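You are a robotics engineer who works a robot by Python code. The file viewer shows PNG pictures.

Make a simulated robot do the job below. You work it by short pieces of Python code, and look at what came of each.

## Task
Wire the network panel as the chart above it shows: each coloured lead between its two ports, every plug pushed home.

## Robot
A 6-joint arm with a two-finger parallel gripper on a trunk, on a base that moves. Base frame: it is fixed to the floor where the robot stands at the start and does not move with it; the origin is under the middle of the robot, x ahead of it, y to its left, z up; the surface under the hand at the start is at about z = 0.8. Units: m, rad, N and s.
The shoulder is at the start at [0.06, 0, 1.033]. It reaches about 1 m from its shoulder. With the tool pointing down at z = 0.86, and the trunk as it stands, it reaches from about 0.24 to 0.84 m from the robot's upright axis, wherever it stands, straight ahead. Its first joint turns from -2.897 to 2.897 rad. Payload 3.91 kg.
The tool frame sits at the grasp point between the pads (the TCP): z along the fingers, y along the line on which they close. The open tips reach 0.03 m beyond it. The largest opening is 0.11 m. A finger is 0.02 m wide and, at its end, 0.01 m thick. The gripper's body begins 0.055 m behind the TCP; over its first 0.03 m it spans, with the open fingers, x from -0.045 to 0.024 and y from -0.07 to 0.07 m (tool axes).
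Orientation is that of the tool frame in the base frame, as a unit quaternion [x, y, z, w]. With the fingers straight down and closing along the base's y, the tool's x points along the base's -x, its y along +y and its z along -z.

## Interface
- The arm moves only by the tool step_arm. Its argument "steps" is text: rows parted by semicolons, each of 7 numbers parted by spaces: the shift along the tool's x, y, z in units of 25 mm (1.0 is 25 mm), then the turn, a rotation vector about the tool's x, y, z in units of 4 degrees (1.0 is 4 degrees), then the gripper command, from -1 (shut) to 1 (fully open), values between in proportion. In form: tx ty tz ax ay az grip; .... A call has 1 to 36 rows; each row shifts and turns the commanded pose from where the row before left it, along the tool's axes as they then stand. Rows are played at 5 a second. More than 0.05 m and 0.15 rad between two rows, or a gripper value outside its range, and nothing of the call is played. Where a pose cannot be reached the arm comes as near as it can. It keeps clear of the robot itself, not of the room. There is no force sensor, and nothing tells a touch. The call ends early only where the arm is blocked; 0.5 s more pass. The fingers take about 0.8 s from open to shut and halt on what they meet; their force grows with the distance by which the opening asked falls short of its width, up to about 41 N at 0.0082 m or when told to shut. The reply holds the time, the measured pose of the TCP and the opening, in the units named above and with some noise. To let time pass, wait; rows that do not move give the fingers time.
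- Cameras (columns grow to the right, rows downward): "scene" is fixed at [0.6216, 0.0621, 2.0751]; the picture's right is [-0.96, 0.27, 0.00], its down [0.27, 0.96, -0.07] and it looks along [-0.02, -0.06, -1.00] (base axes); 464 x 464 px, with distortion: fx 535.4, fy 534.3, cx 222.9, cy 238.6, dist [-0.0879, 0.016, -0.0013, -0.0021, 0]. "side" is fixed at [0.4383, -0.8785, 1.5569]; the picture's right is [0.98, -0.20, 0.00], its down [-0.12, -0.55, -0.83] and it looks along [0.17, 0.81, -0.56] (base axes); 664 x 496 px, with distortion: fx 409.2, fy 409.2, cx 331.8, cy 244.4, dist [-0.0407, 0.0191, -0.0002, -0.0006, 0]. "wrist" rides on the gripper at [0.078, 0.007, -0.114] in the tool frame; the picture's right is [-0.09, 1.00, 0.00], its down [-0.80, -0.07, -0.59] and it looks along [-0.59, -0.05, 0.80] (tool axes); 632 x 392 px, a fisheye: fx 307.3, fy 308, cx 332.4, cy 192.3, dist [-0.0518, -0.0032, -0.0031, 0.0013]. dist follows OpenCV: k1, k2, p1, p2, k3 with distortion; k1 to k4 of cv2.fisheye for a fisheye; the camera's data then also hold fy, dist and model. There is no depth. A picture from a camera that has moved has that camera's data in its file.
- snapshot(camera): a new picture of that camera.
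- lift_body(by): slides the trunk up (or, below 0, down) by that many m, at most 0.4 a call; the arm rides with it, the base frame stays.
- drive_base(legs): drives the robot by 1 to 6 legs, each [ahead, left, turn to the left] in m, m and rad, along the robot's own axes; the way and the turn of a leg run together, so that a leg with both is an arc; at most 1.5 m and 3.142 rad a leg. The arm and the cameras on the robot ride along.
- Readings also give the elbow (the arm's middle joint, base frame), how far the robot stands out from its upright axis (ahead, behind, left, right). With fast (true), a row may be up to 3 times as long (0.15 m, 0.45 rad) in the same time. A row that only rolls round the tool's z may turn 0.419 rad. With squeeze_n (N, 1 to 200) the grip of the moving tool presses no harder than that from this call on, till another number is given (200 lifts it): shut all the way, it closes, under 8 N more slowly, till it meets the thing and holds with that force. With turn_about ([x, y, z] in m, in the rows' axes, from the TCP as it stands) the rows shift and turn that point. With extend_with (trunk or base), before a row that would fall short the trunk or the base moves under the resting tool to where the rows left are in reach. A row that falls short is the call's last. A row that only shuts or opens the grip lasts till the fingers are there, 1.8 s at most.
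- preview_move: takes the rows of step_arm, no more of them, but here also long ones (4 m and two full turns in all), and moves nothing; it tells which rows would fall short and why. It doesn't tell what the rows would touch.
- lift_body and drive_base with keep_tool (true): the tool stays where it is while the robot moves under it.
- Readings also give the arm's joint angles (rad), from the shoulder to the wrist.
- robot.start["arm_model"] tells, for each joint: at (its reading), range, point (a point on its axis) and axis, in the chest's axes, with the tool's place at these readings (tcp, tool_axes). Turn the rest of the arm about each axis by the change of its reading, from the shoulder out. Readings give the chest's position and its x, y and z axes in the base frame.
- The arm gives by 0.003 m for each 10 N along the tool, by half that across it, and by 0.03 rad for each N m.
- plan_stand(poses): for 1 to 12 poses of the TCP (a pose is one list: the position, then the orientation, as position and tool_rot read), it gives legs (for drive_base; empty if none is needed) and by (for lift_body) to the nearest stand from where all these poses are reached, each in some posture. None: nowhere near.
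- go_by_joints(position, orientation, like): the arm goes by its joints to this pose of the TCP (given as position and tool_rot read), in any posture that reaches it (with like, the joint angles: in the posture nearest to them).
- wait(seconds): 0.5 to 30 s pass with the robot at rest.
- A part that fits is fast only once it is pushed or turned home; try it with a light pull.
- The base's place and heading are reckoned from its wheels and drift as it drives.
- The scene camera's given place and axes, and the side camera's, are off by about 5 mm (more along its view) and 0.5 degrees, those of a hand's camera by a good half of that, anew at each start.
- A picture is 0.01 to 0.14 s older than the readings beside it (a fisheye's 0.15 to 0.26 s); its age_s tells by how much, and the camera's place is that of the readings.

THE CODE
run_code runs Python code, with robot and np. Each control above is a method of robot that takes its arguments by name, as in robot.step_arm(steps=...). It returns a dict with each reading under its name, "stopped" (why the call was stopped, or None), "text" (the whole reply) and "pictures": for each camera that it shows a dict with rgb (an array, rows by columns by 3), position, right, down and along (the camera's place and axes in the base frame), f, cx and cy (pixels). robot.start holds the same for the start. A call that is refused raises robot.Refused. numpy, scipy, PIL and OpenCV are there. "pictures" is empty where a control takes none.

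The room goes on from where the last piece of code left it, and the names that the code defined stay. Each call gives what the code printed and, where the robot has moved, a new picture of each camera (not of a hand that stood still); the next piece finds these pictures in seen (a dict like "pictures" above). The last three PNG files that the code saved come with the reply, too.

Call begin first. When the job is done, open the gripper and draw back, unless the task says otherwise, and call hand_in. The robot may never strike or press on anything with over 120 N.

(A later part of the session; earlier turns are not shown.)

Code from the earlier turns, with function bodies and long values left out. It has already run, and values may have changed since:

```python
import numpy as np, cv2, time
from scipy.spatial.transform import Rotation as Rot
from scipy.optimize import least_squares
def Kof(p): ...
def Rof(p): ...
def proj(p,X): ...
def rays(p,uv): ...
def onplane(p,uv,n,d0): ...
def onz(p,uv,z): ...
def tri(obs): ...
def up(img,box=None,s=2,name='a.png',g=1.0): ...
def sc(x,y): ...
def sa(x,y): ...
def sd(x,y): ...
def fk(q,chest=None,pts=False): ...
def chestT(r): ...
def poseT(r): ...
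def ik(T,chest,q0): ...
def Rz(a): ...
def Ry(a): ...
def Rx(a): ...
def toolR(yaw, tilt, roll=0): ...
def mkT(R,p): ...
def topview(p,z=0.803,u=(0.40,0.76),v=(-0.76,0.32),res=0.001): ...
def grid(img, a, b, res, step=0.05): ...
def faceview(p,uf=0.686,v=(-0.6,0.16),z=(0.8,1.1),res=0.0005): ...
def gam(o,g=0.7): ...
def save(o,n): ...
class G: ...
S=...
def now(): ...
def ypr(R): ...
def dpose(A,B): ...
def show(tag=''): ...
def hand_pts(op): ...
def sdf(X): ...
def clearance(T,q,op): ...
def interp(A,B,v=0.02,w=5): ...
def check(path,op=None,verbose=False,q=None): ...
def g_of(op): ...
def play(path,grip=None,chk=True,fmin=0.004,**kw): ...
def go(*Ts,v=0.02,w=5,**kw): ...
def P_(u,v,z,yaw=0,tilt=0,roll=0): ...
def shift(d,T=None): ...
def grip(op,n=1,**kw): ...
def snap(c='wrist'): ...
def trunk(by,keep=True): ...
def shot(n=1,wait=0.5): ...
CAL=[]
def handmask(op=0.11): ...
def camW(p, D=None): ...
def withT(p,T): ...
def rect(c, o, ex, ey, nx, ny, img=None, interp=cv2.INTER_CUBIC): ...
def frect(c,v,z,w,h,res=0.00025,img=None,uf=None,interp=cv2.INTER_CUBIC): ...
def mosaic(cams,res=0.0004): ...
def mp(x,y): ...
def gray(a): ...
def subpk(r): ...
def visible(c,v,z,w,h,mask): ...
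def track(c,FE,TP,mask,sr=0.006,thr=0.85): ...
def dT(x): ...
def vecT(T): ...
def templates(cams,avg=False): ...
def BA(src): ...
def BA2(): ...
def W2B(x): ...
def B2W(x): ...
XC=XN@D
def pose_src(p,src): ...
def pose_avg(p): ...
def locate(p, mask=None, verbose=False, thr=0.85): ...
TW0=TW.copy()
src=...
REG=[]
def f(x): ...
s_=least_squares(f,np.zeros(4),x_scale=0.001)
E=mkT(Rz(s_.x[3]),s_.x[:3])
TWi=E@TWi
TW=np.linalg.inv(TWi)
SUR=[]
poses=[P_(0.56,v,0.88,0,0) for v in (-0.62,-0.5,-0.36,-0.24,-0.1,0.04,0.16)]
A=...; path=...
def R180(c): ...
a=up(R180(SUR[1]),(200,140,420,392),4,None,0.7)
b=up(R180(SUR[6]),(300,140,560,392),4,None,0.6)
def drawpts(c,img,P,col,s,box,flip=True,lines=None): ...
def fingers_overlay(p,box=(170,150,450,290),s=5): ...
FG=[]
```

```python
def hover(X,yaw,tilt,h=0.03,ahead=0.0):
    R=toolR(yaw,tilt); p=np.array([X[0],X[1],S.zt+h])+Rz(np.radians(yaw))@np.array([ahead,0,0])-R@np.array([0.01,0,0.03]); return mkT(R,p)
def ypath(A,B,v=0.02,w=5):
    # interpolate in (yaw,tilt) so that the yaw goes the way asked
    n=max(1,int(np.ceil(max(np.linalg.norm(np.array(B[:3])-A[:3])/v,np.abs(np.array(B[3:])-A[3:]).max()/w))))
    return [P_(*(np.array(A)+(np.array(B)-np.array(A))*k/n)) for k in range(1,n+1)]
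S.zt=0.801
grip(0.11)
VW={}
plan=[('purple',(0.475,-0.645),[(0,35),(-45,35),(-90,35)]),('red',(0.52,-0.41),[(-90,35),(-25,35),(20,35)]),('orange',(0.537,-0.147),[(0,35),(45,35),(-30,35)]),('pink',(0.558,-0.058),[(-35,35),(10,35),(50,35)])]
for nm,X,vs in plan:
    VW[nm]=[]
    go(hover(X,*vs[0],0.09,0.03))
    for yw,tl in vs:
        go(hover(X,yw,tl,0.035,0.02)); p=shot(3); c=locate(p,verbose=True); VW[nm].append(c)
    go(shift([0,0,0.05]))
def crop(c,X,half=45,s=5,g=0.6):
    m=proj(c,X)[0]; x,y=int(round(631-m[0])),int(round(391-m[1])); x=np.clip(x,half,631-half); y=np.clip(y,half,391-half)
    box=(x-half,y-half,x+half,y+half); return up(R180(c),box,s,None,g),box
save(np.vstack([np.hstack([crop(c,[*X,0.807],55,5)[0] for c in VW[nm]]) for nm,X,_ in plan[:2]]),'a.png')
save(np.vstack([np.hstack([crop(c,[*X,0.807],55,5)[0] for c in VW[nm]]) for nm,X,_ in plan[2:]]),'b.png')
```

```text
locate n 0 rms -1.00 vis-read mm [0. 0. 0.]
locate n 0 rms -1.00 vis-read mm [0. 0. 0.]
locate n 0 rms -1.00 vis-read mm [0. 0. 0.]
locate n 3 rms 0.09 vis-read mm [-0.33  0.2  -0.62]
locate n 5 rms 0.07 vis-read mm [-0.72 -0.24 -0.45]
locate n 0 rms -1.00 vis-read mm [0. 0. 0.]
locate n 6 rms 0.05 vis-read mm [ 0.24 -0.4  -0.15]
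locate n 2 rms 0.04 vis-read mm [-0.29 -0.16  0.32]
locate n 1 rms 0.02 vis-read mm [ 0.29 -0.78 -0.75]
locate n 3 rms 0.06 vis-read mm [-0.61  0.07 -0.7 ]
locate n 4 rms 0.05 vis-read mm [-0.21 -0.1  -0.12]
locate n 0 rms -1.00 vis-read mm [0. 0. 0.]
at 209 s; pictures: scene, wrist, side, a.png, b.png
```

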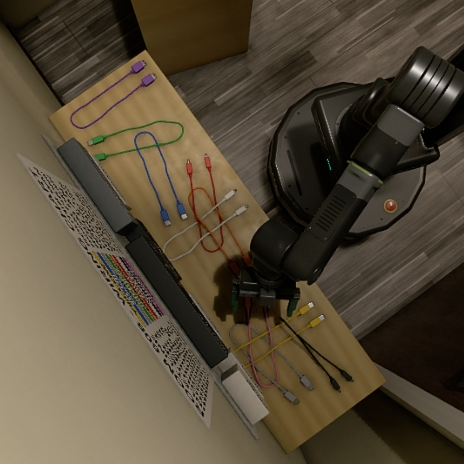

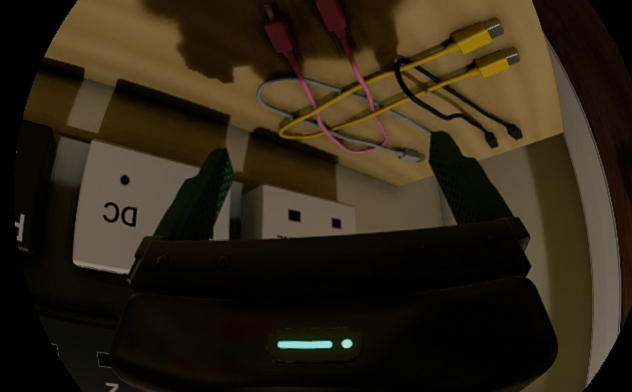

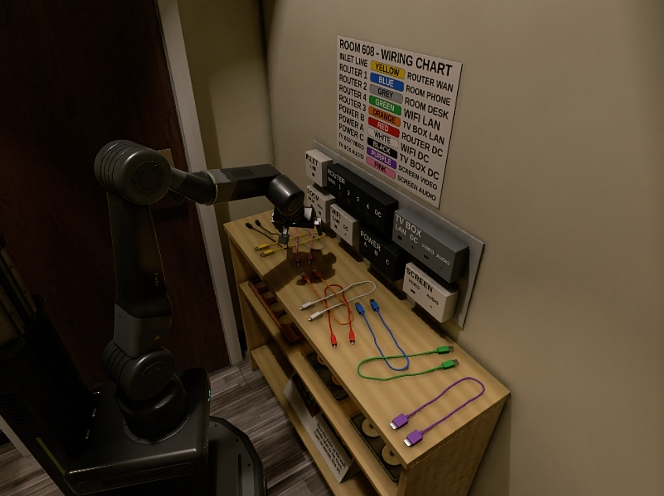

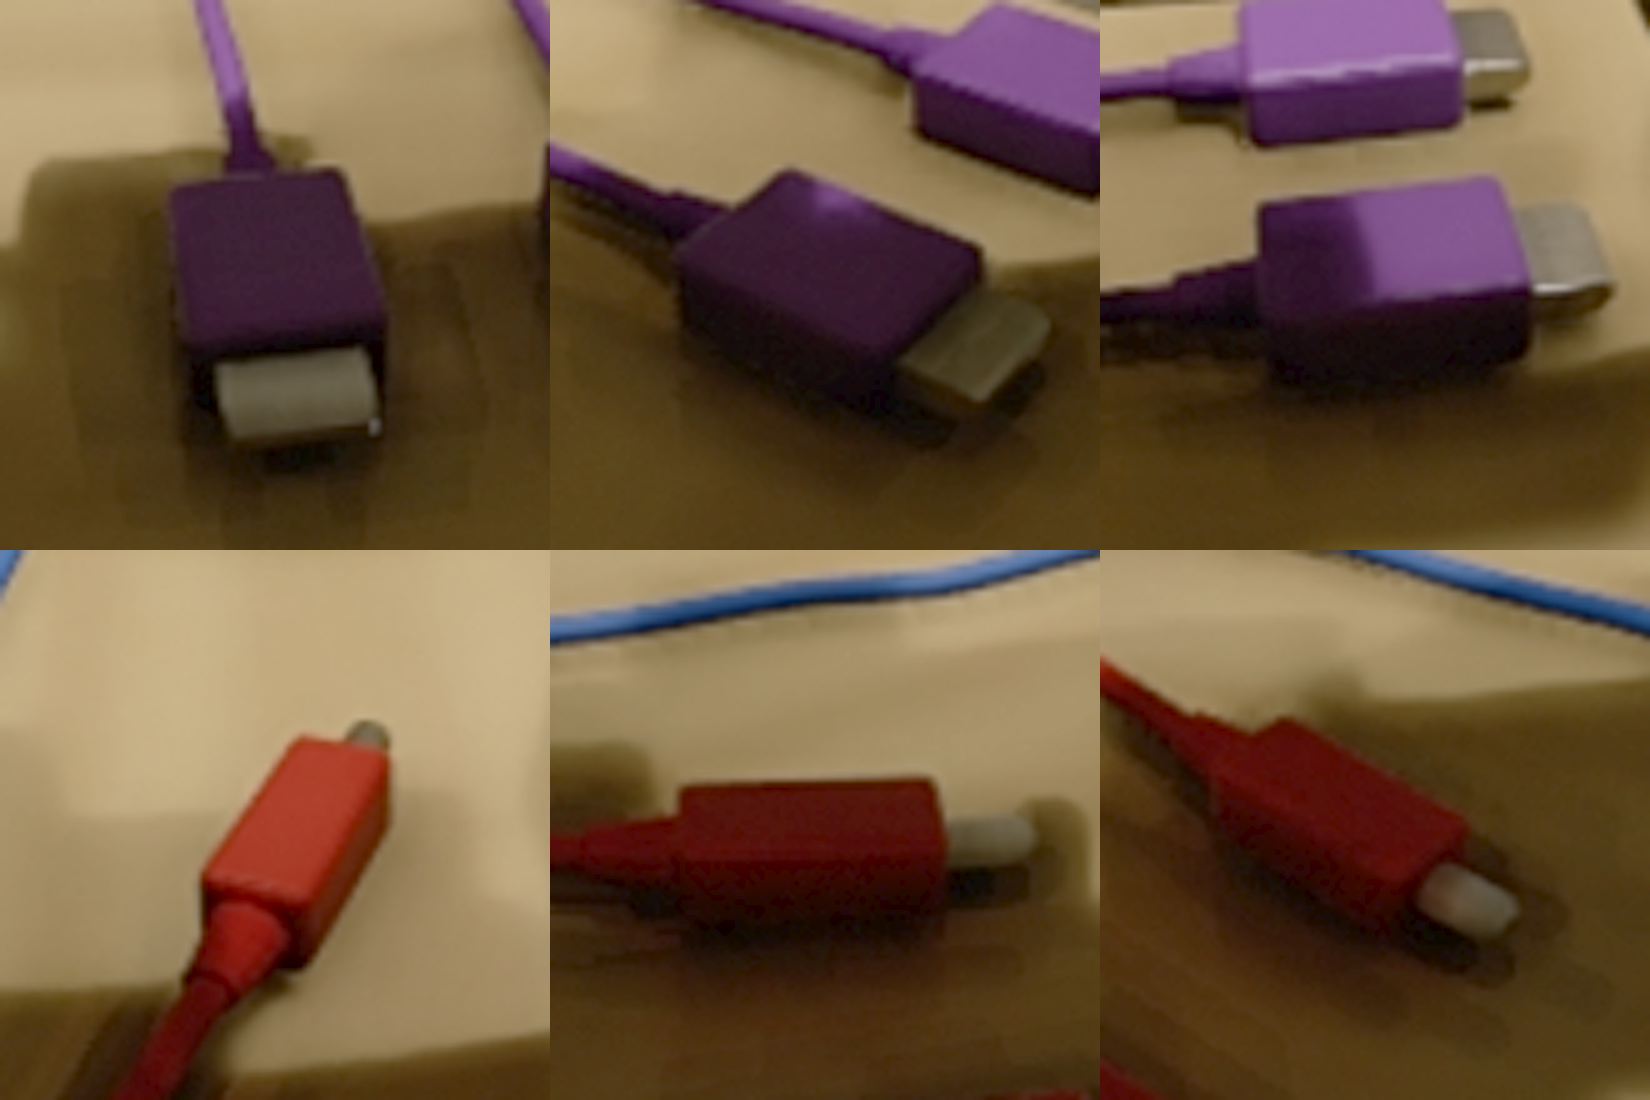

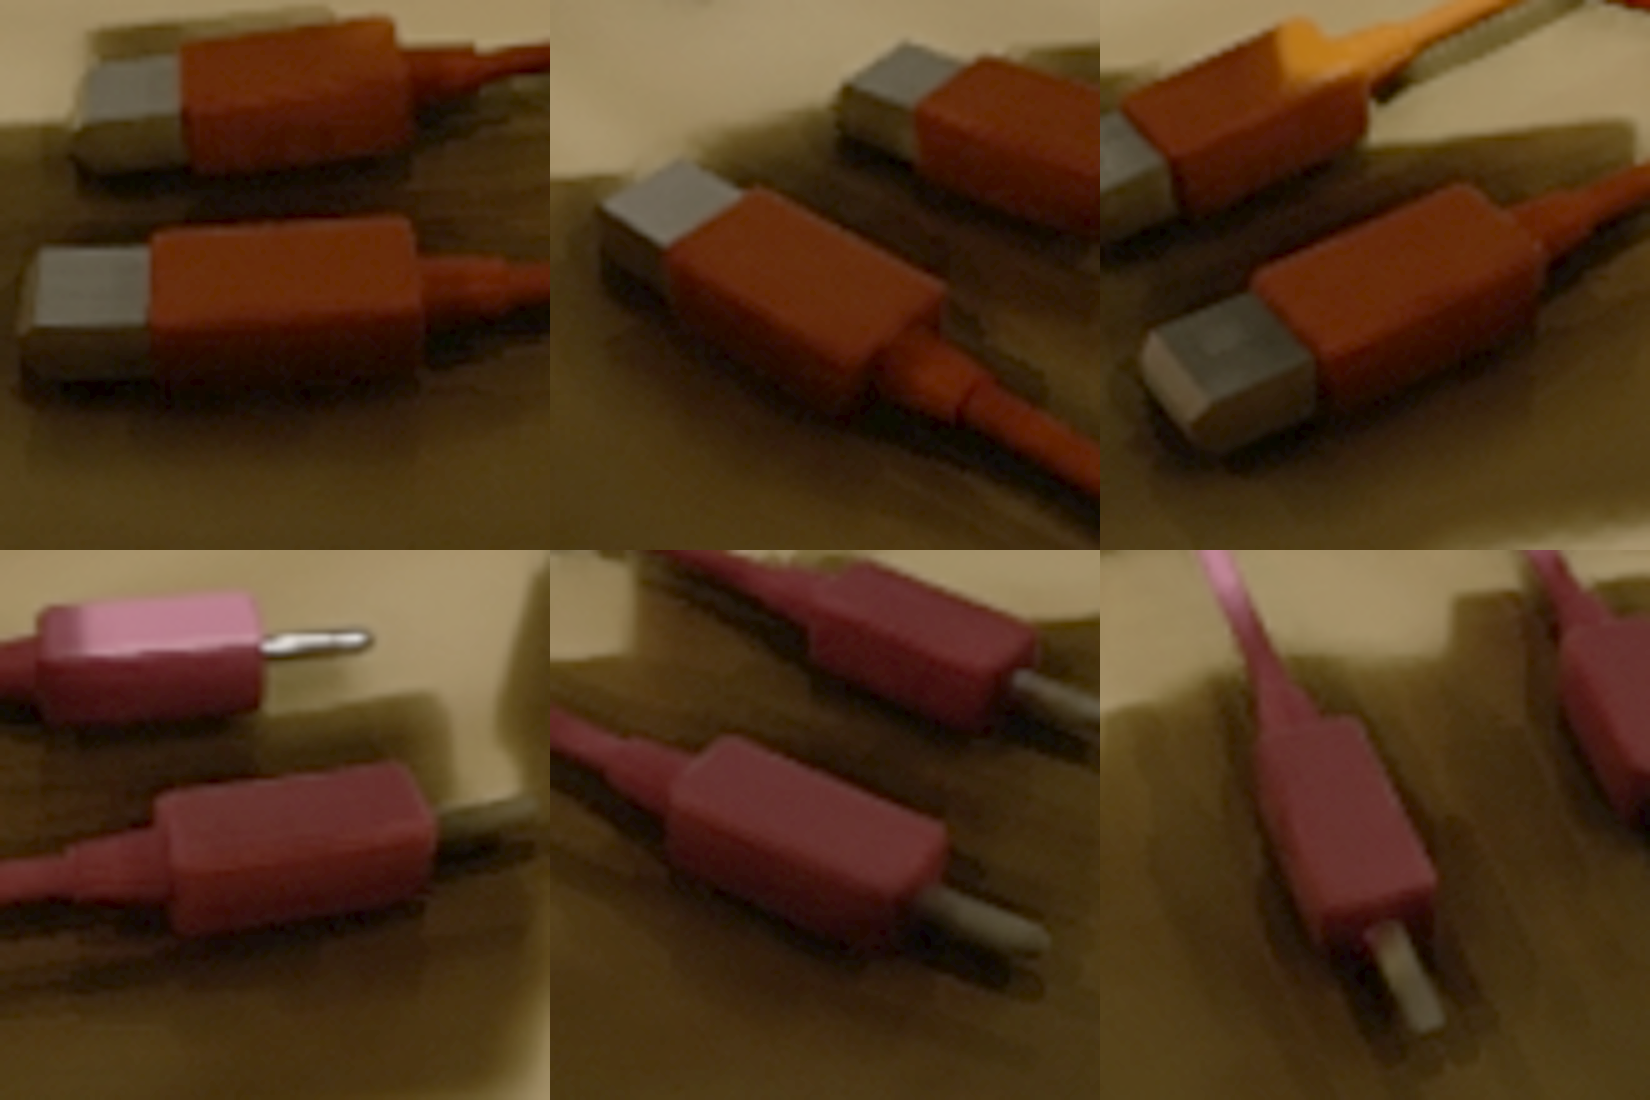

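```python
lib7=r'''
from scipy.ndimage import map_coordinates, gaussian_filter
# plug frame: origin at the middle of the body's front face, x along the tip
DIM={'hdmi':dict(L=.026,W=.020,H=.011,l=.009,w=.014,h=.0045,rnd=0),'lan':dict(L=.026,W=.014,H=.011,l=.013,w=.0117,h=.008,rnd=0),
     'dc':dict(L=.026,W=.011,H=.011,l=.0095,w=.0055,h=.0055,rnd=1),'aud':dict(L=.026,W=.011,H=.011,l=.014,w=.0035,h=.0035,rnd=1)}
KIND=dict(purple='hdmi',pink='aud',red='dc',white='dc',black='dc',green='lan',blue='lan',grey='lan',yellow='lan',orange='lan')
RR=0.0009
def box_edges(lo,hi,cam,r,step,skip=None):
    # points and tangents of the visible edges of a rounded box; cam in the box's frame
    lo=np.array(lo,float);hi=np.array(hi,float); out=[]
    for a in range(3):
        b,c=(a+1)%3,(a+2)%3
        for sb in (0,1):
            for sc in (0,1):
                nb=np.zeros(3);nb[b]=2*sb-1; nc=np.zeros(3);nc[c]=2*sc-1
                p=np.zeros(3);p[b]=(hi[b]-r if sb else lo[b]+r);p[c]=(hi[c]-r if sc else lo[c]+r);p[a]=(lo[a]+hi[a])/2
                vb=(cam-p)@nb>r; vc=(cam-p)@nc>r
                if not(vb or vc): continue
                if skip and skip(a,nb+nc): continue
                t=np.zeros(3);t[a]=1
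                if vb and vc: o=(nb+nc)/2**.5; sil=0
                else:
                    o=np.cross(t,cam-p); o/=np.linalg.norm(o); o*=np.sign(o@(nb+nc)); sil=1
                n=step[a]
                for s in (np.arange(n)+.5)/n:
                    q=p+o*r; m=max(r*1.2,0.0008); q[a]=lo[a]+m+s*(hi[a]-lo[a]-2*m); out.append((*q,*t,sil))
    return out
def hitbox(P,cam,lo,hi,eps=0.0006):
    d=cam-P; d/=np.linalg.norm(d,axis=1)[:,None]; lo=np.array(lo)+eps;hi=np.array(hi)-eps
    t1=(lo-P)/(d+1e-12);t2=(hi-P)/(d+1e-12); tn=np.minimum(t1,t2).max(1);tf=np.maximum(t1,t2).min(1); return (tf>tn)&(tf>0)
def plug_edges(dm,cam):
    L,W,H,l,w,h=[dm[k] for k in 'LWHlwh']; ch=0.0013 if not dm['rnd'] else 0.001
    E=box_edges([-L,-W/2,-H/2],[0,W/2,H/2],cam,RR,(12,8,6)); nb=len(E)
    if not dm['rnd']:
        E+=box_edges([0,-w/2,-h/2],[l-ch,w/2,h/2],cam,0.0001,(6,8,4),skip=lambda a,n:a!=0 and (n[0]<0 or (cam[0]<0 and n[2]<0.5)))
    else:
        p=np.array([l/2,0,0]); o=np.cross([1,0,0],cam-p); o/=np.linalg.norm(o)
        for sg in (-1,1):
            for x in np.linspace(0.001,l-ch-0.0005,6): E.append((*(np.array([x,0,0])+sg*o*w/2),1,0,0,1))
        n=np.cross(o,[1,0,0]); n*=np.sign(n@(cam-p)); vx=(cam-p)/np.linalg.norm(cam-p)
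        sg=1 if vx[0]<0 else -1
        # far rim of the end: whichever of the shaft's rim and the chamfer's rim stands out more
        up_=np.cross(vx,o); up_*=np.sign(up_[0]); c1=np.array([l-ch,0,0])+sg*n*w/2; c2=np.array([l,0,0])+sg*n*(w/2-ch)
        x,rad=((l-ch,w/2) if c1@up_>c2@up_ else (l,w/2-ch))
        for a in (-0.5,-0.25,0,0.25,0.5): E.append((*(np.array([x,0,0])+rad*(sg*n*np.cos(a)+o*np.sin(a))),*(-sg*n*np.sin(a)+o*np.cos(a)),1))
    E=np.array(E,float); return E,nb
def plug_vis(dm,cam,E):
    L,W,H,l,w,h=[dm[k] for k in 'LWHlwh']; P=E[:,:3]
    return ~(hitbox(P,cam,[-L,-W/2,-H/2],[0,W/2,H/2],0.0005)|hitbox(P,cam,[-0.002,-w/2,-h/2],[l,w/2,h/2],0.0002 if not dm['rnd'] else w*0.17)|hitbox(P,cam,[-L-0.010,-.0036,-.0036],[-L+0.001,.0036,.0036],0)|hitbox(P,cam,[-L-0.03,-.0025,-.0045],[-L,.0025,.0025],0))
def limg(c):
    if 'lg' not in c: c['lg']=gaussian_filter(np.log(c['rgb'].astype(np.float32)+12),(0.5,0.5,0))
    return c['lg']
def find_edges(c,T,dm,sr=2.5,tool=None,op=None):
    cam=(c['position']-T[:3,3])@T[:3,:3]; E,nb=plug_edges(dm,cam); ok=plug_vis(dm,cam,E)
    P=E[:,:3]@T[:3,:3].T+T[:3,3]; Q=P+E[:,3:6]@T[:3,:3].T*1e-4
    if tool is not None:
        Pt=(P-tool[:3,3])@tool[:3,:3]; ct=(c['position']-tool[:3,3])@tool[:3,:3]
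        for sg in (-1,1):
            y=sorted([sg*(op/2+0.0008),sg*(op/2+0.012)]); ok&=~hitbox(Pt,ct,[-.01,y[0],-.06],[.01,y[1],.03],0)
    m=proj(c,P); t=proj(c,Q)-m; t/=np.linalg.norm(t,axis=1)[:,None]; n=np.c_[-t[:,1],t[:,0]]
    ss=np.arange(-sr-.5,sr+.51,0.25); pts=m[:,None,:]+n[:,None,:]*ss[None,:,None]; lg=limg(c)
    prof=np.mean([np.stack([map_coordinates(lg[...,k],[pts[...,1]+j*t[:,1:2],pts[...,0]+j*t[:,0:1]],order=3,prefilter=False,mode='nearest') for k in range(3)],-1) for j in (-0.7,0,0.7)],0)
    g=prof[:,4:]-prof[:,:-4]; lum=g.mean(-1,keepdims=True); g=np.sqrt((lum[...,0]**2)*1.0+((g-lum)**2).sum(-1)*2.0); s2=ss[2:-2]
    k=np.argmax(g*np.exp(-0.5*(s2/(sr*0.9))**2),1); I=np.arange(len(k))
    for it in range(4):
        k1=np.clip(k+1,0,len(s2)-1);k0=np.clip(k-1,0,len(s2)-1); k=np.where(g[I,k1]>g[I,k],k1,np.where(g[I,k0]>g[I,k],k0,k))
    ok&=(k>0)&(k<len(s2)-1); k=np.clip(k,1,len(s2)-2); a,b,c_=g[I,k-1],g[I,k],g[I,k+1]
    off=s2[k]+0.25*np.clip(0.5*(a-c_)/(a-2*b+c_-1e-9),-1,1); w=np.clip((b-0.03)/0.15,0,1)*ok*np.where(E[:,6]>0,1,0.6)
    ok&=(m[:,0]>2)&(m[:,0]<629)&(m[:,1]>2)&(m[:,1]<389); w*=ok
    return dict(cam=cam,n=n,tgt=m+n*off[:,None],w=w,E=E,nb=nb,ok=ok)
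def edge_res(c,T,fe,E=None):
    E=fe['E'] if E is None else E
    return ((proj(c,E[:,:3]@T[:3,:3].T+T[:3,3])-fe['tgt'])*fe['n']).sum(1)*fe['w']
def plugT(u,v,z,yaw,pitch=0,roll=0): return mkT(Rz(np.radians(yaw))@Ry(-np.radians(pitch))@Rx(np.radians(roll)),[u,v,z])
def crop(c,X,half=45,s=5,g=0.6):
    m=proj(c,X)[0]; x,y=int(round(631-m[0])),int(round(391-m[1])); x=np.clip(x,half,631-half); y=np.clip(y,half,391-half)
    box=(x-half,y-half,x+half,y+half); return up(R180(c),box,s,None,g),box
def R180(c): return np.ascontiguousarray(c['rgb'][::-1,::-1])
def overlay(c,T,dm,half=45,s=6,g=0.55,extra=None):
    im,box=crop(c,T[:3,3]+T[:3,0]*(-0.008),half,s,g); cam=(c['position']-T[:3,3])@T[:3,:3]; E,nb=plug_edges(dm,cam); ok=plug_vis(dm,cam,E)
    m=proj(c,E[ok,:3]@T[:3,:3].T+T[:3,3]); m=(np.c_[631-m[:,0],391-m[:,1]]-box[:2]+.5)*s-.5
    for x in m: cv2.circle(im,tuple(np.round(x*16).astype(int)),20,(0,255,255),-1,cv2.LINE_AA,4)
    if extra is not None:
        m=proj(c,extra); m=(np.c_[631-m[:,0],391-m[:,1]]-box[:2]+.5)*s-.5
        for x in m: cv2.circle(im,tuple(np.round(x*16).astype(int)),20,(255,255,0),-1,cv2.LINE_AA,4)
    return im
def uncrop(xy,box,s): return np.array([631-((xy[0]+.5)/s-.5+box[0]),391-((xy[1]+.5)/s-.5+box[1])])
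'''
open('lib7.py','w').write(lib7); exec(lib7)
# top corners clicked: front-left, front-right, back-right, back-left (as seen from behind the plug)
clk={'purple':[[(388,320),(185,350),(168,188),(343,168)],[(985,250),(895,350),(675,250),(790,167)],[(1502,175),(1530,285),(1258,305),(1258,203)]],
'red':[[(298,735),(392,750),(302,910),(200,880)],[(935,775),(945,835),(680,845),(680,787)],[(1467,825),(1395,875),(1213,755),(1290,713)]],
'orange':[[(150,325),(152,232),(412,213),(422,305)],[(665,255),(752,185),(945,290),(855,375)],[(1325,360),(1248,275),(1467,180),(1545,245)]],
'pink':[[(402,760),(437,830),(172,860),(152,792)],[(950,828),(895,895),(665,795),(725,735)],[(1437,885),(1325,910),(1257,735),(1365,715)]]}
INIT={}
for r_,(nm,X,_) in enumerate(plan):
    C4=[]
    for k in range(4):
        obs=[]
        for j,c in enumerate(VW[nm]):
            box=crop(c,[*X,0.807],55,5)[1]; x,y=clk[nm][j][k]; obs.append((c,uncrop((x-550*j,y-550*(r_%2)),box,5)))
        Y,e=tri(obs); C4.append(Y)
    C4=np.array(C4); f=C4[:2].mean(0); b=C4[2:].mean(0); print(nm,'L',np.linalg.norm(f-b),'W',np.linalg.norm(C4[0]+C4[3]-C4[1]-C4[2])/2,'z',C4[:,2])
    INIT[nm]=[f[0],f[1],C4[:,2].mean()-0.0055,np.degrees(np.arctan2(*(f-b)[1::-1])),0,0]
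def fitdims(nm):
    dm=dict(DIM[KIND[nm]]); cs=VW[nm]; keys='LWHlwh'; x=np.r_[INIT[nm],[dm[k] for k in keys],np.zeros(9)]; x0=x.copy()
    def un(x):
        d=dict(dm); d.update(zip(keys,x[6:12])); 
        if d['rnd']: d['h']=d['w']
        return plugT(*x[:6]),d
    for sr in (3,2.5,2,1.5,1.5):
        T,d=un(x); fes=[find_edges(c,shift(x[12+3*j:15+3*j],T),d,sr) for j,c in enumerate(cs)]
        def f(x):
            T,d=un(x); r=[]
            for j,(c,fe) in enumerate(zip(cs,fes)):
                E=plug_edges(d,fe['cam'])[0]
                r.append(edge_res(c,shift(x[12+3*j:15+3*j],T),fe,E if len(E)==len(fe['E']) else None)/0.3)
            return np.r_[np.concatenate(r),x[12:]/0.00025,(x[6:12]-x0[6:12])/0.002,x[4:6]/2]
        x=least_squares(f,x,loss='cauchy',f_scale=1.5,x_scale=np.r_[[1e-3]*3,[1]*3,[1e-3]*15]).x
    T,d=un(x); print(nm,x[:6].round(4),{k:round(d[k]*1e3,2) for k in keys},'bottom',round(x[2]-d['H']/2,4))
    return np.hstack([overlay(c,shift(x[12+3*j:15+3*j],T),d,55,5) for j,c in enumerate(cs)])
save(np.vstack([fitdims('purple'),fitdims('red')]),'a.png'); save(np.vstack([fitdims('orange'),fitdims('pink')]),'b.png')
```

```text
purple L 0.02618306739597215 W 0.018308083888323792 z [0.8119 0.8118 0.812  0.8115]
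red L 0.02574322295685079 W 0.010552391963393184 z [0.8116 0.8123 0.8127 0.8123]
orange L 0.026404795702212665 W 0.013201972080784628 z [0.8108 0.8122 0.8122 0.8111]
pink L 0.026568496001249425 W 0.011422797364234493 z [0.8112 0.8112 0.8135 0.8129]
purple [   0.4607   -0.6448    0.8067 -178.2855    0.3446   -0.135 ] {'L': np.float64(26.53), 'W': np.float64(19.43), 'H': np.float64(10.81), 'l': np.float64(11.26), 'w': np.float64(14.27), 'h': np.float64(4.05)} bottom 0.8013
red [   0.5121   -0.4181    0.806  -117.4098   -3.2826   -0.8727] {'L': np.float64(26.33), 'W': np.float64(11.19), 'H': np.float64(10.62), 'l': np.float64(9.56), 'w': np.float64(5.2), 'h': np.float64(5.2)} bottom 0.8007
orange [ 0.5339 -0.1337  0.8065 87.9935  0.2112 -1.614 ] {'L': np.float64(26.83), 'W': np.float64(15.6), 'H': np.float64(9.6), 'l': np.float64(12.37), 'w': np.float64(11.84), 'h': np.float64(8.08)} bottom 0.8017
pink [   0.5479   -0.0683    0.8066 -116.7361   -5.1893   -0.1849] {'L': np.float64(26.87), 'W': np.float64(11.83), 'H': np.float64(10.81), 'l': np.float64(13.41), 'w': np.float64(3.49), 'h': np.float64(3.49)} bottom 0.8012
at 209 s; pictures: a.png, b.png
```

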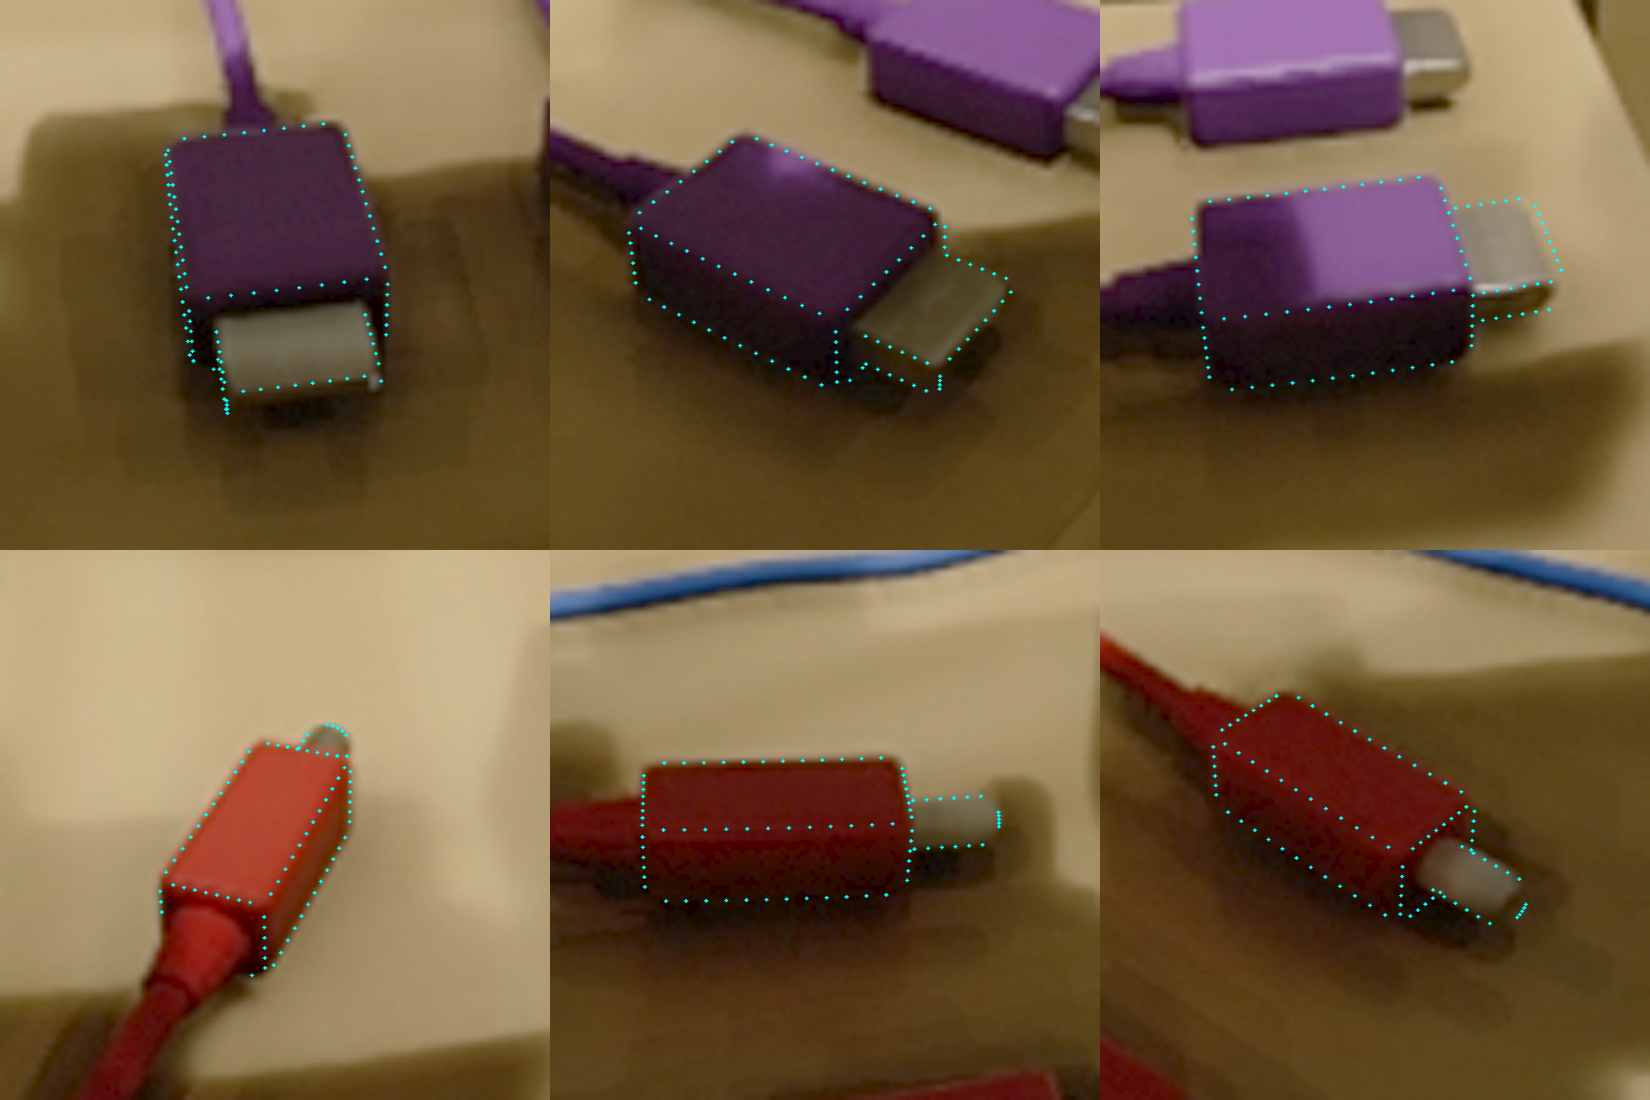

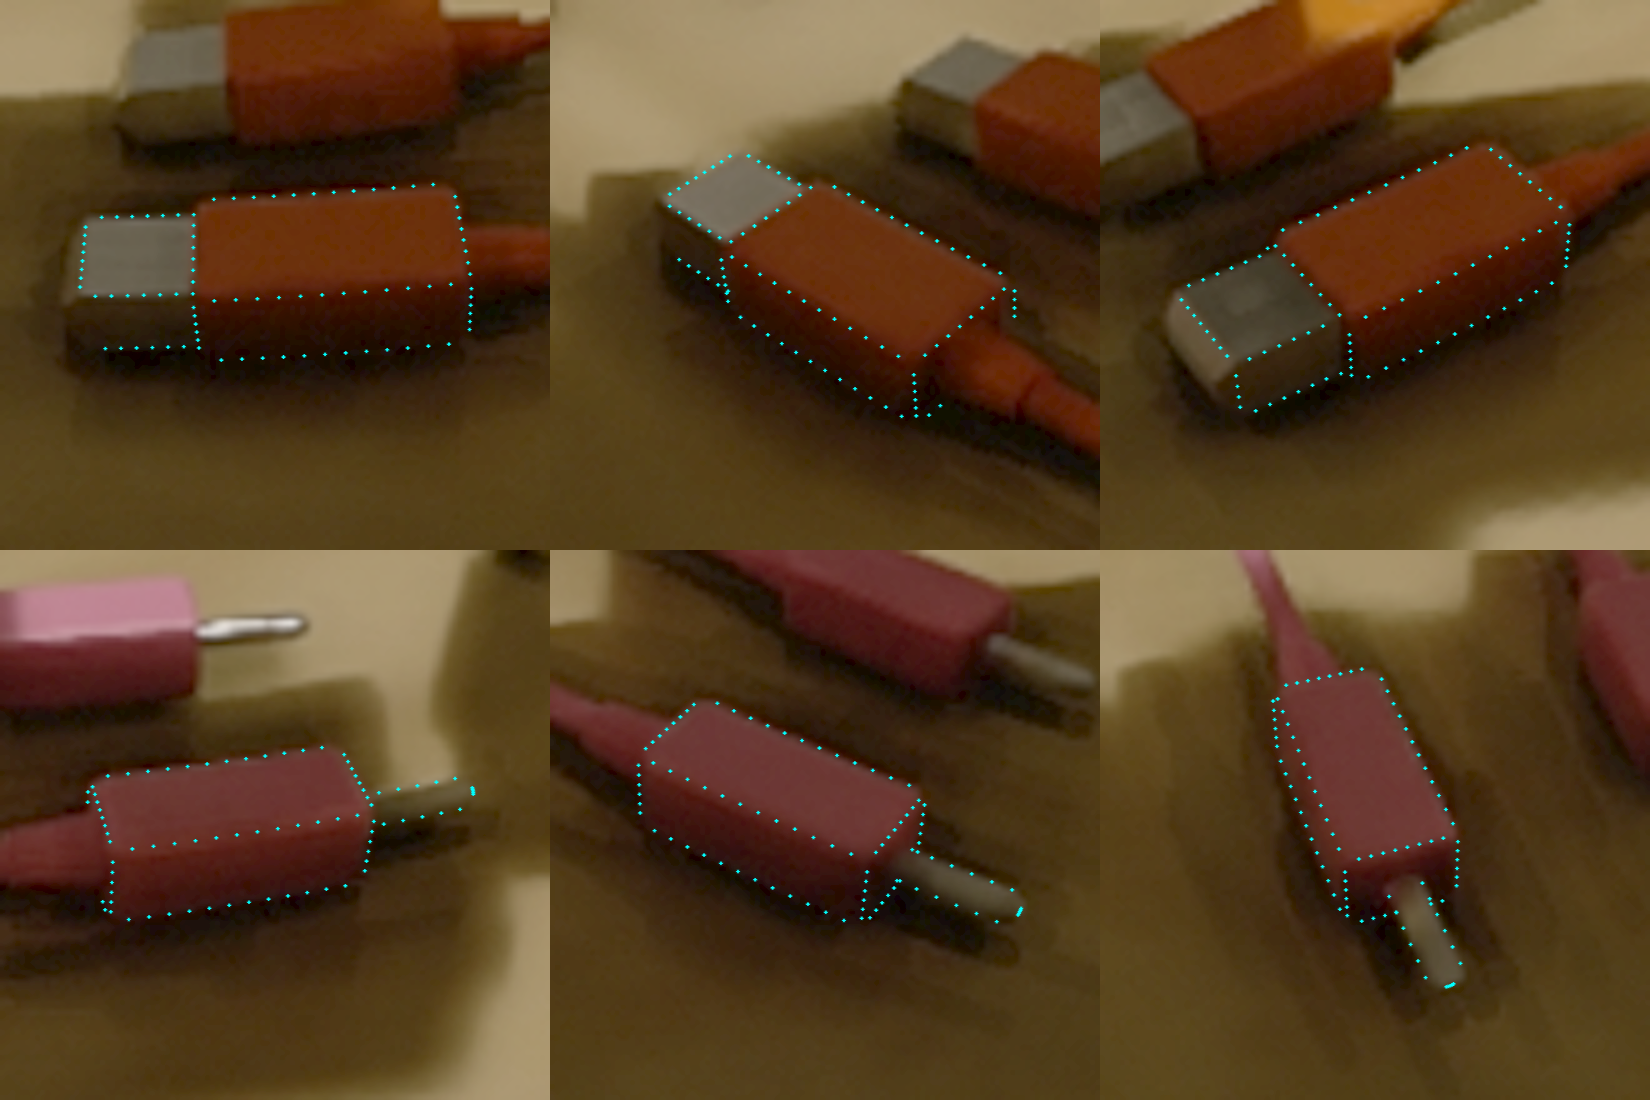

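```python
DIM['hdmi'].update(L=.0263,W=.0193,H=.0106,l=.0105,w=.014,h=.0044)
DIM['lan'].update(L=.0264,W=.0152,H=.010,l=.0124,w=.0117,h=.008)
DIM['dc'].update(L=.0263,W=.0111,H=.0108,l=.0095,w=.0053,h=.0053)
DIM['aud'].update(L=.0265,W=.0113,H=.0109,l=.0137,w=.0035,h=.0035)
S.zt=0.8012
lib8=r'''
_HM0=handmask(0.0) if '_HM0' not in globals() else _HM0
def handmask(op=0.11):
    m=_HM0.copy(); c=withT(CAL[0],XC)
    for sg in (-1,1):
        P=np.array([(x,sg*(op/2+t),z) for z,ts in ((0.031,(-.001,.011)),(0.0,(-.001,.017)),(-0.05,(-.001,.02))) for x in(-0.011,0.011) for t in ts])
        cv2.fillConvexPoly(m,cv2.convexHull(proj(c,P).round().astype(np.int32)),0)
    if op<0.03 and getattr(S,'hand',None) is not None:
        P=np.array([(x,y,z) for x in (-0.05,0.015) for y in (-.011,.011) for z in (-.007,.007)])@S.hand[:3,:3].T+S.hand[:3,3]
        cv2.fillConvexPoly(m,cv2.convexHull(proj(c,P).round().astype(np.int32)),0)
    return m
def actual():
    Ts=[now(),TWi@fk(S.r['joint angles'],chestT(S.r))]
    return mkT(Rot.from_matrix([T[:3,:3] for T in Ts]).mean().as_matrix(),np.mean([T[:3,3] for T in Ts],0))
def look(n=2,wait=0.5,**kw): return locate(shot(n,wait),**kw)
def sync(A=None):
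    S.cmd=actual() if A is None else A.copy()
def yaw_of(T):
    y=T[:3,1]; return np.degrees(np.arctan2(-y[0],y[1]))
def tilt_of(T):
    f=Rz(np.radians(yaw_of(T)))@[1,0,0]; return np.degrees(np.arctan2(T[:3,2]@f,-T[2,2]))
def plug_fit(cs,T,dm,table=True,sig=(0.004,0.004,0.004,8,3,2),srs=(5,3.5,2.5,1.8,1.5),held=False):
    T0_=T.copy(); x=np.zeros(6); sg=np.r_[sig[:3],np.radians(sig[3:])[::-1]]; ctr=mkT(np.eye(3),[-0.014,0,0])
    mk=lambda x:T0_@ctr@dT(x)@np.linalg.inv(ctr)
    K8=np.array([(a,b*dm['W']/2,c*dm['H']/2) for a in (-dm['L'],0) for b in (-1,1) for c in(-1,1)])
    for sr in srs:
        T=mk(x); fes=[find_edges(c,T,dm,sr,c['tool'],c['r']['opening']+(0.002 if held else 0)) for c in cs]
        def f(x):
            T=mk(x); r=[edge_res(c,T,fe)/0.5 for c,fe in zip(cs,fes)]
            e=np.concatenate(r); e=np.sign(e)*np.sqrt(2.25*np.log1p(e**2/2.25))
            tb=[((K8@T[2,:3]).min()+T[2,3]-S.zt)/0.0001] if table else []
            return np.r_[e,x/sg,tb]
        s=least_squares(f,x,x_scale=np.r_[[1e-3]*3,[0.02]*3]); x=s.x
    T=mk(x); q=sum(((np.abs(edge_res(c,T,fe))<0.6*fe['w'])*fe['w']).sum() for c,fe in zip(cs,fes))
    return T,q
def plug_search(c,T,dm,du=0.008,dy=12):
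    best=None; y0=ypr(T[:3,:3])[0]; lg=limg(c); gx=np.gradient(lg,axis=1); gy=np.gradient(lg,axis=0); gx=gaussian_filter(gx,(.6,.6,0)); gy=gaussian_filter(gy,(.6,.6,0))
    gs=np.arange(-du,du+1e-9,0.001); O=np.array([(a,b,0) for a in gs for b in gs])
    for y in np.arange(-dy,dy+.1,3):
        T1=mkT(Rz(np.radians(y))@T[:3,:3],T[:3,3]); cam=(c['position']-T1[:3,3])@T1[:3,:3]; E,nb=plug_edges(dm,cam); E=E[plug_vis(dm,cam,E)]
        P=E[:,:3]@T1[:3,:3].T+T1[:3,3]; m=proj(c,P); t=proj(c,P+E[:,3:6]@T1[:3,:3].T*1e-4)-m; t/=np.linalg.norm(t,axis=1)[:,None]
        M=proj(c,(P[None]+O[:,None]).reshape(-1,3)).reshape(len(O),-1,2); xi=np.clip(M[...,0].round().astype(int),0,631); yi=np.clip(M[...,1].round().astype(int),0,391)
        g=-gx[yi,xi]*t[None,:,1:2]+gy[yi,xi]*t[None,:,0:1]; lum=g.mean(-1,keepdims=True); g=np.sqrt(lum[...,0]**2+2*((g-lum)**2).sum(-1))
        sc=(np.minimum(g,0.12)*np.where(E[:,6]>0,1,.5)).mean(1); k=sc.argmax()
        if best is None or sc[k]>best[0]: best=(sc[k],shift(O[k],T1))
    return best[1]
TILT=32
def graspT(Tp,tilt=None,h=0.0004,back=0.0205):
    tilt=TILT if tilt is None else tilt; y=ypr(Tp[:3,:3])[0]; R=toolR(y,tilt); f=Rz(np.radians(y))@[1,0,0]
    apex=Tp[:3,3]-f*back; apex[2]=S.zt+h
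    return mkT(R,apex-R@np.array([0.01,0,0.03]))
def unwrap(y,ref): return y+360*np.round((ref-y)/360)
S.yaw=getattr(S,'yaw',0)
def cur5():
    y=unwrap(yaw_of(S.cmd),-np.degrees(S.r['joint angles'][6]+S.r['joint angles'][0]+S.r['joint angles'][4]*0.5)-20); return [*S.cmd[:3,3],y,tilt_of(S.cmd)]
def travel(*W5,v=0.02,w=6,dry=False,**kw):
    A=cur5(); path=[]
    for B in W5: path+=ypath(A,list(B),v,w); A=list(B)
    if dry: return check(path,verbose=True)
    return play(path,**kw)
def five(T,yaw): return [*T[:3,3],unwrap(yaw_of(T),yaw),tilt_of(T)]
def desc(T): return '%s ypr %s'%(T[:3,3].round(4),ypr(T[:3,:3]).round(1))
def fixedW(p): return withT(p,np.linalg.inv(TW0)@FIX.get(p['rgb'].shape[1],np.eye(4))@mkT(Rof(p),p['position']))
FIX=globals().get('FIX',{})
def top(c,z=None,u=(0.40,0.74),v=(-0.74,0.30),res=0.0007):
    z=S.zt+0.004 if z is None else z
    im=rect(c,[(u[0]+u[1])/2,(v[0]+v[1])/2,z],[0,-res,0],[-res,0,0],int((v[1]-v[0])/res)+1,int((u[1]-u[0])/res)+1)
    return grid(gam(im),u,v,res)
'''
open('lib8.py','w').write(lib8); exec(lib8)
sync(); print(cur5())
Tp=plugT(0.4607,-0.688,S.zt+0.0053,-178)
Hv=shift([0,0,0.03],graspT(Tp))
W=[[0.52,-0.1,0.97,0,20],[0.52,-0.55,0.95,-90,25],five(shift([0,0,0.04],Hv),-178),five(Hv,-178)]
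travel(*W,dry=True)
grip(0.034); travel(*W); show()
c=look(); dm=DIM['hdmi']; T1=plug_search(c,Tp,dm); T2,q=plug_fit([c],T1,dm); print(desc(T1),desc(T2),q)
save(overlay(c,T2,dm,60,7),'a.png'); c_h=c
```

```text
[np.float64(0.5688481493457249), np.float64(-0.051105460227935266), np.float64(0.9184860990292287), np.float64(49.57211111934095), np.float64(35.398139432841255)]
check: clear(finger,body,arm) [0.0304 0.0389 0.0541] ikerr 0.0000 maxjump 0.18 min wrist 0.77 q_end [ 0.24  1.01  0.    0.67 -0.34  1.91  2.48]
 t=222 p [ 0.4936 -0.6857  0.8609] err mm [ 5.   1.3 -1.4] deg [-0.05 -0.04  0.41] open 0.0339 q [ 0.23  1.01  0.    0.67 -0.34  1.91  2.47] chest z 0.8354 
[ 0.4637 -0.687   0.8065] ypr [179.  -0.   0.] [ 0.4643 -0.6869  0.8065] ypr [-178.8   -3.     0. ] 50.56146090477705
at 222 s; pictures: scene, wrist, side, a.png
```

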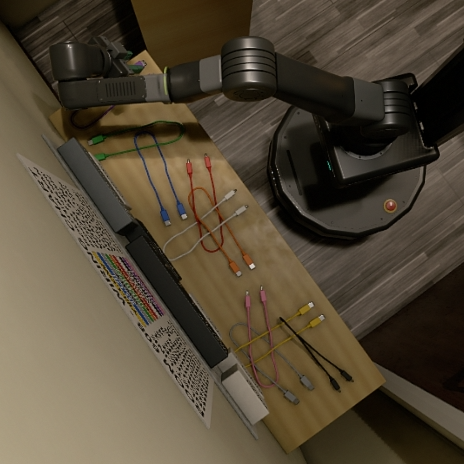

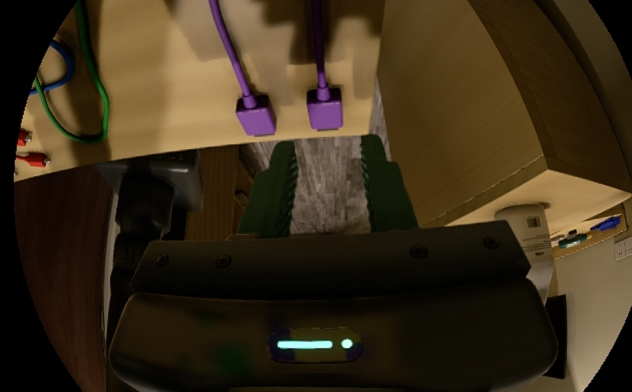

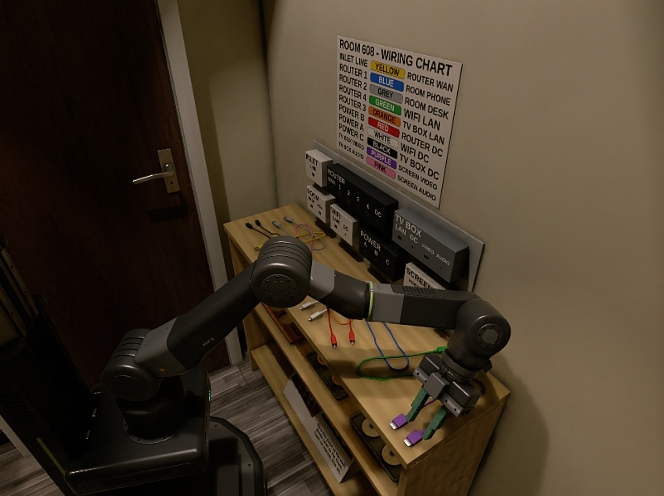

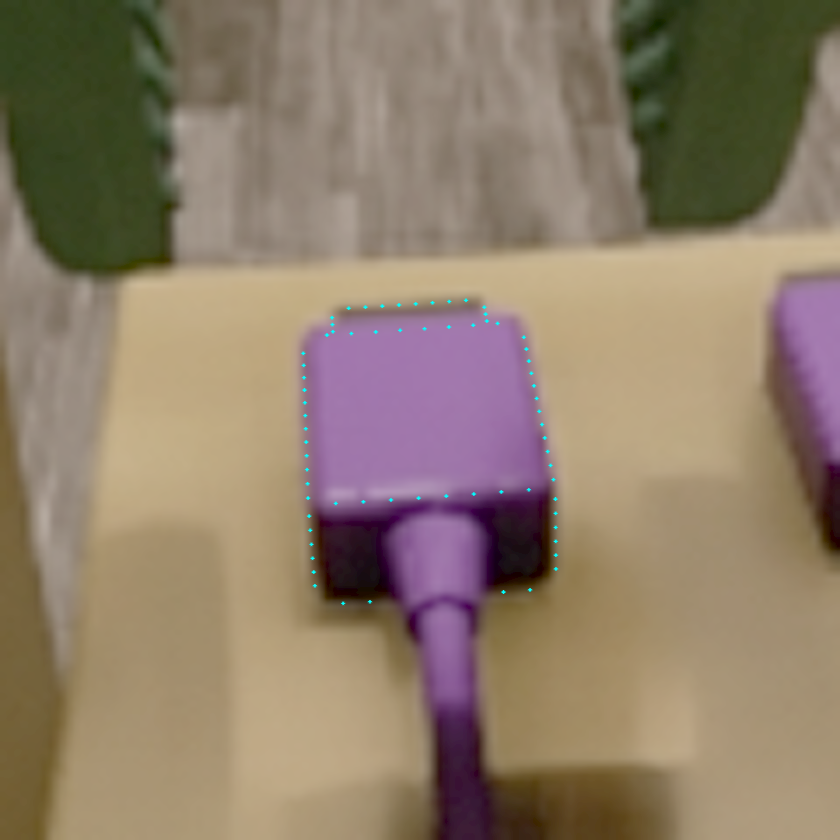

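```python
DIM['hdmi'].update(l=.0093)
lib9=r'''
def settle(T,tol=0.0006,n=5,vis=False,tolz=None):
    for i in range(n):
        if vis: c=look(1,0.5); A=c['tool']
        else: A=actual()
        dp,dr=dpose(A,T)
        if np.linalg.norm(dp)<tol*1.6 and abs(dp[2])<(tolz or tol) and np.linalg.norm(dr)<0.35: break
        sync(A); go(T,v=0.008,w=3,fmin=-0.003)
    A=actual(); return dpose(T,A)[0]*1e3
def dg(a): return np.round(a,2)
'''
open('lib9.py','w').write(lib9); exec(lib9)
T2,q=plug_fit([c_h],T1,dm,sig=(.004,.004,.004,8,1.5,1.5)); print(desc(T2),q)
Gt=graspT(T2)
print(settle(shift([0,0,0.012],Gt)))
c2=look(); T3,q=plug_fit([c_h,c2],T2,dm,sig=(.004,.004,.004,8,1.5,1.5),srs=(3,2,1.5)); print(desc(T3),q)
Gt=graspT(T3)
print(settle(shift([0,0,0.002],Gt),n=2)); print(settle(Gt,n=3)); show()
c3=look(); T4,q=plug_fit([c3],T3,dm,sig=(.004,.004,.004,8,1.5,1.5),srs=(3,2,1.5)); print(desc(T4),q)
save(np.hstack([overlay(c2,T3,dm,55,7),overlay(c3,T4,dm,55,7)]),'a.png')
```

```text
[ 0.4633 -0.6869  0.8065] ypr [-178.7   -1.2   -0.3] 52.56088623404503
[ 1.1176  0.1315 -0.7997]
[ 0.4632 -0.6869  0.8065] ypr [-178.7   -1.4   -0. ] 98.17962735891342
[ 0.8168 -0.1738 -0.1956]
[-0.0158  0.2939  0.5781]
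 t=228 p [ 0.4905 -0.685   0.8327] err mm [-0.6  1.3  0.4] deg [0.15 0.01 0.12] open 0.0339 q [ 0.24  1.03  0.    0.71 -0.32  1.85  2.51] chest z 0.8353 
[ 0.4617 -0.687   0.8067] ypr [-178.8   -1.    -1.1] 52.271629333496094
at 228 s; pictures: scene, wrist, side, a.png
```

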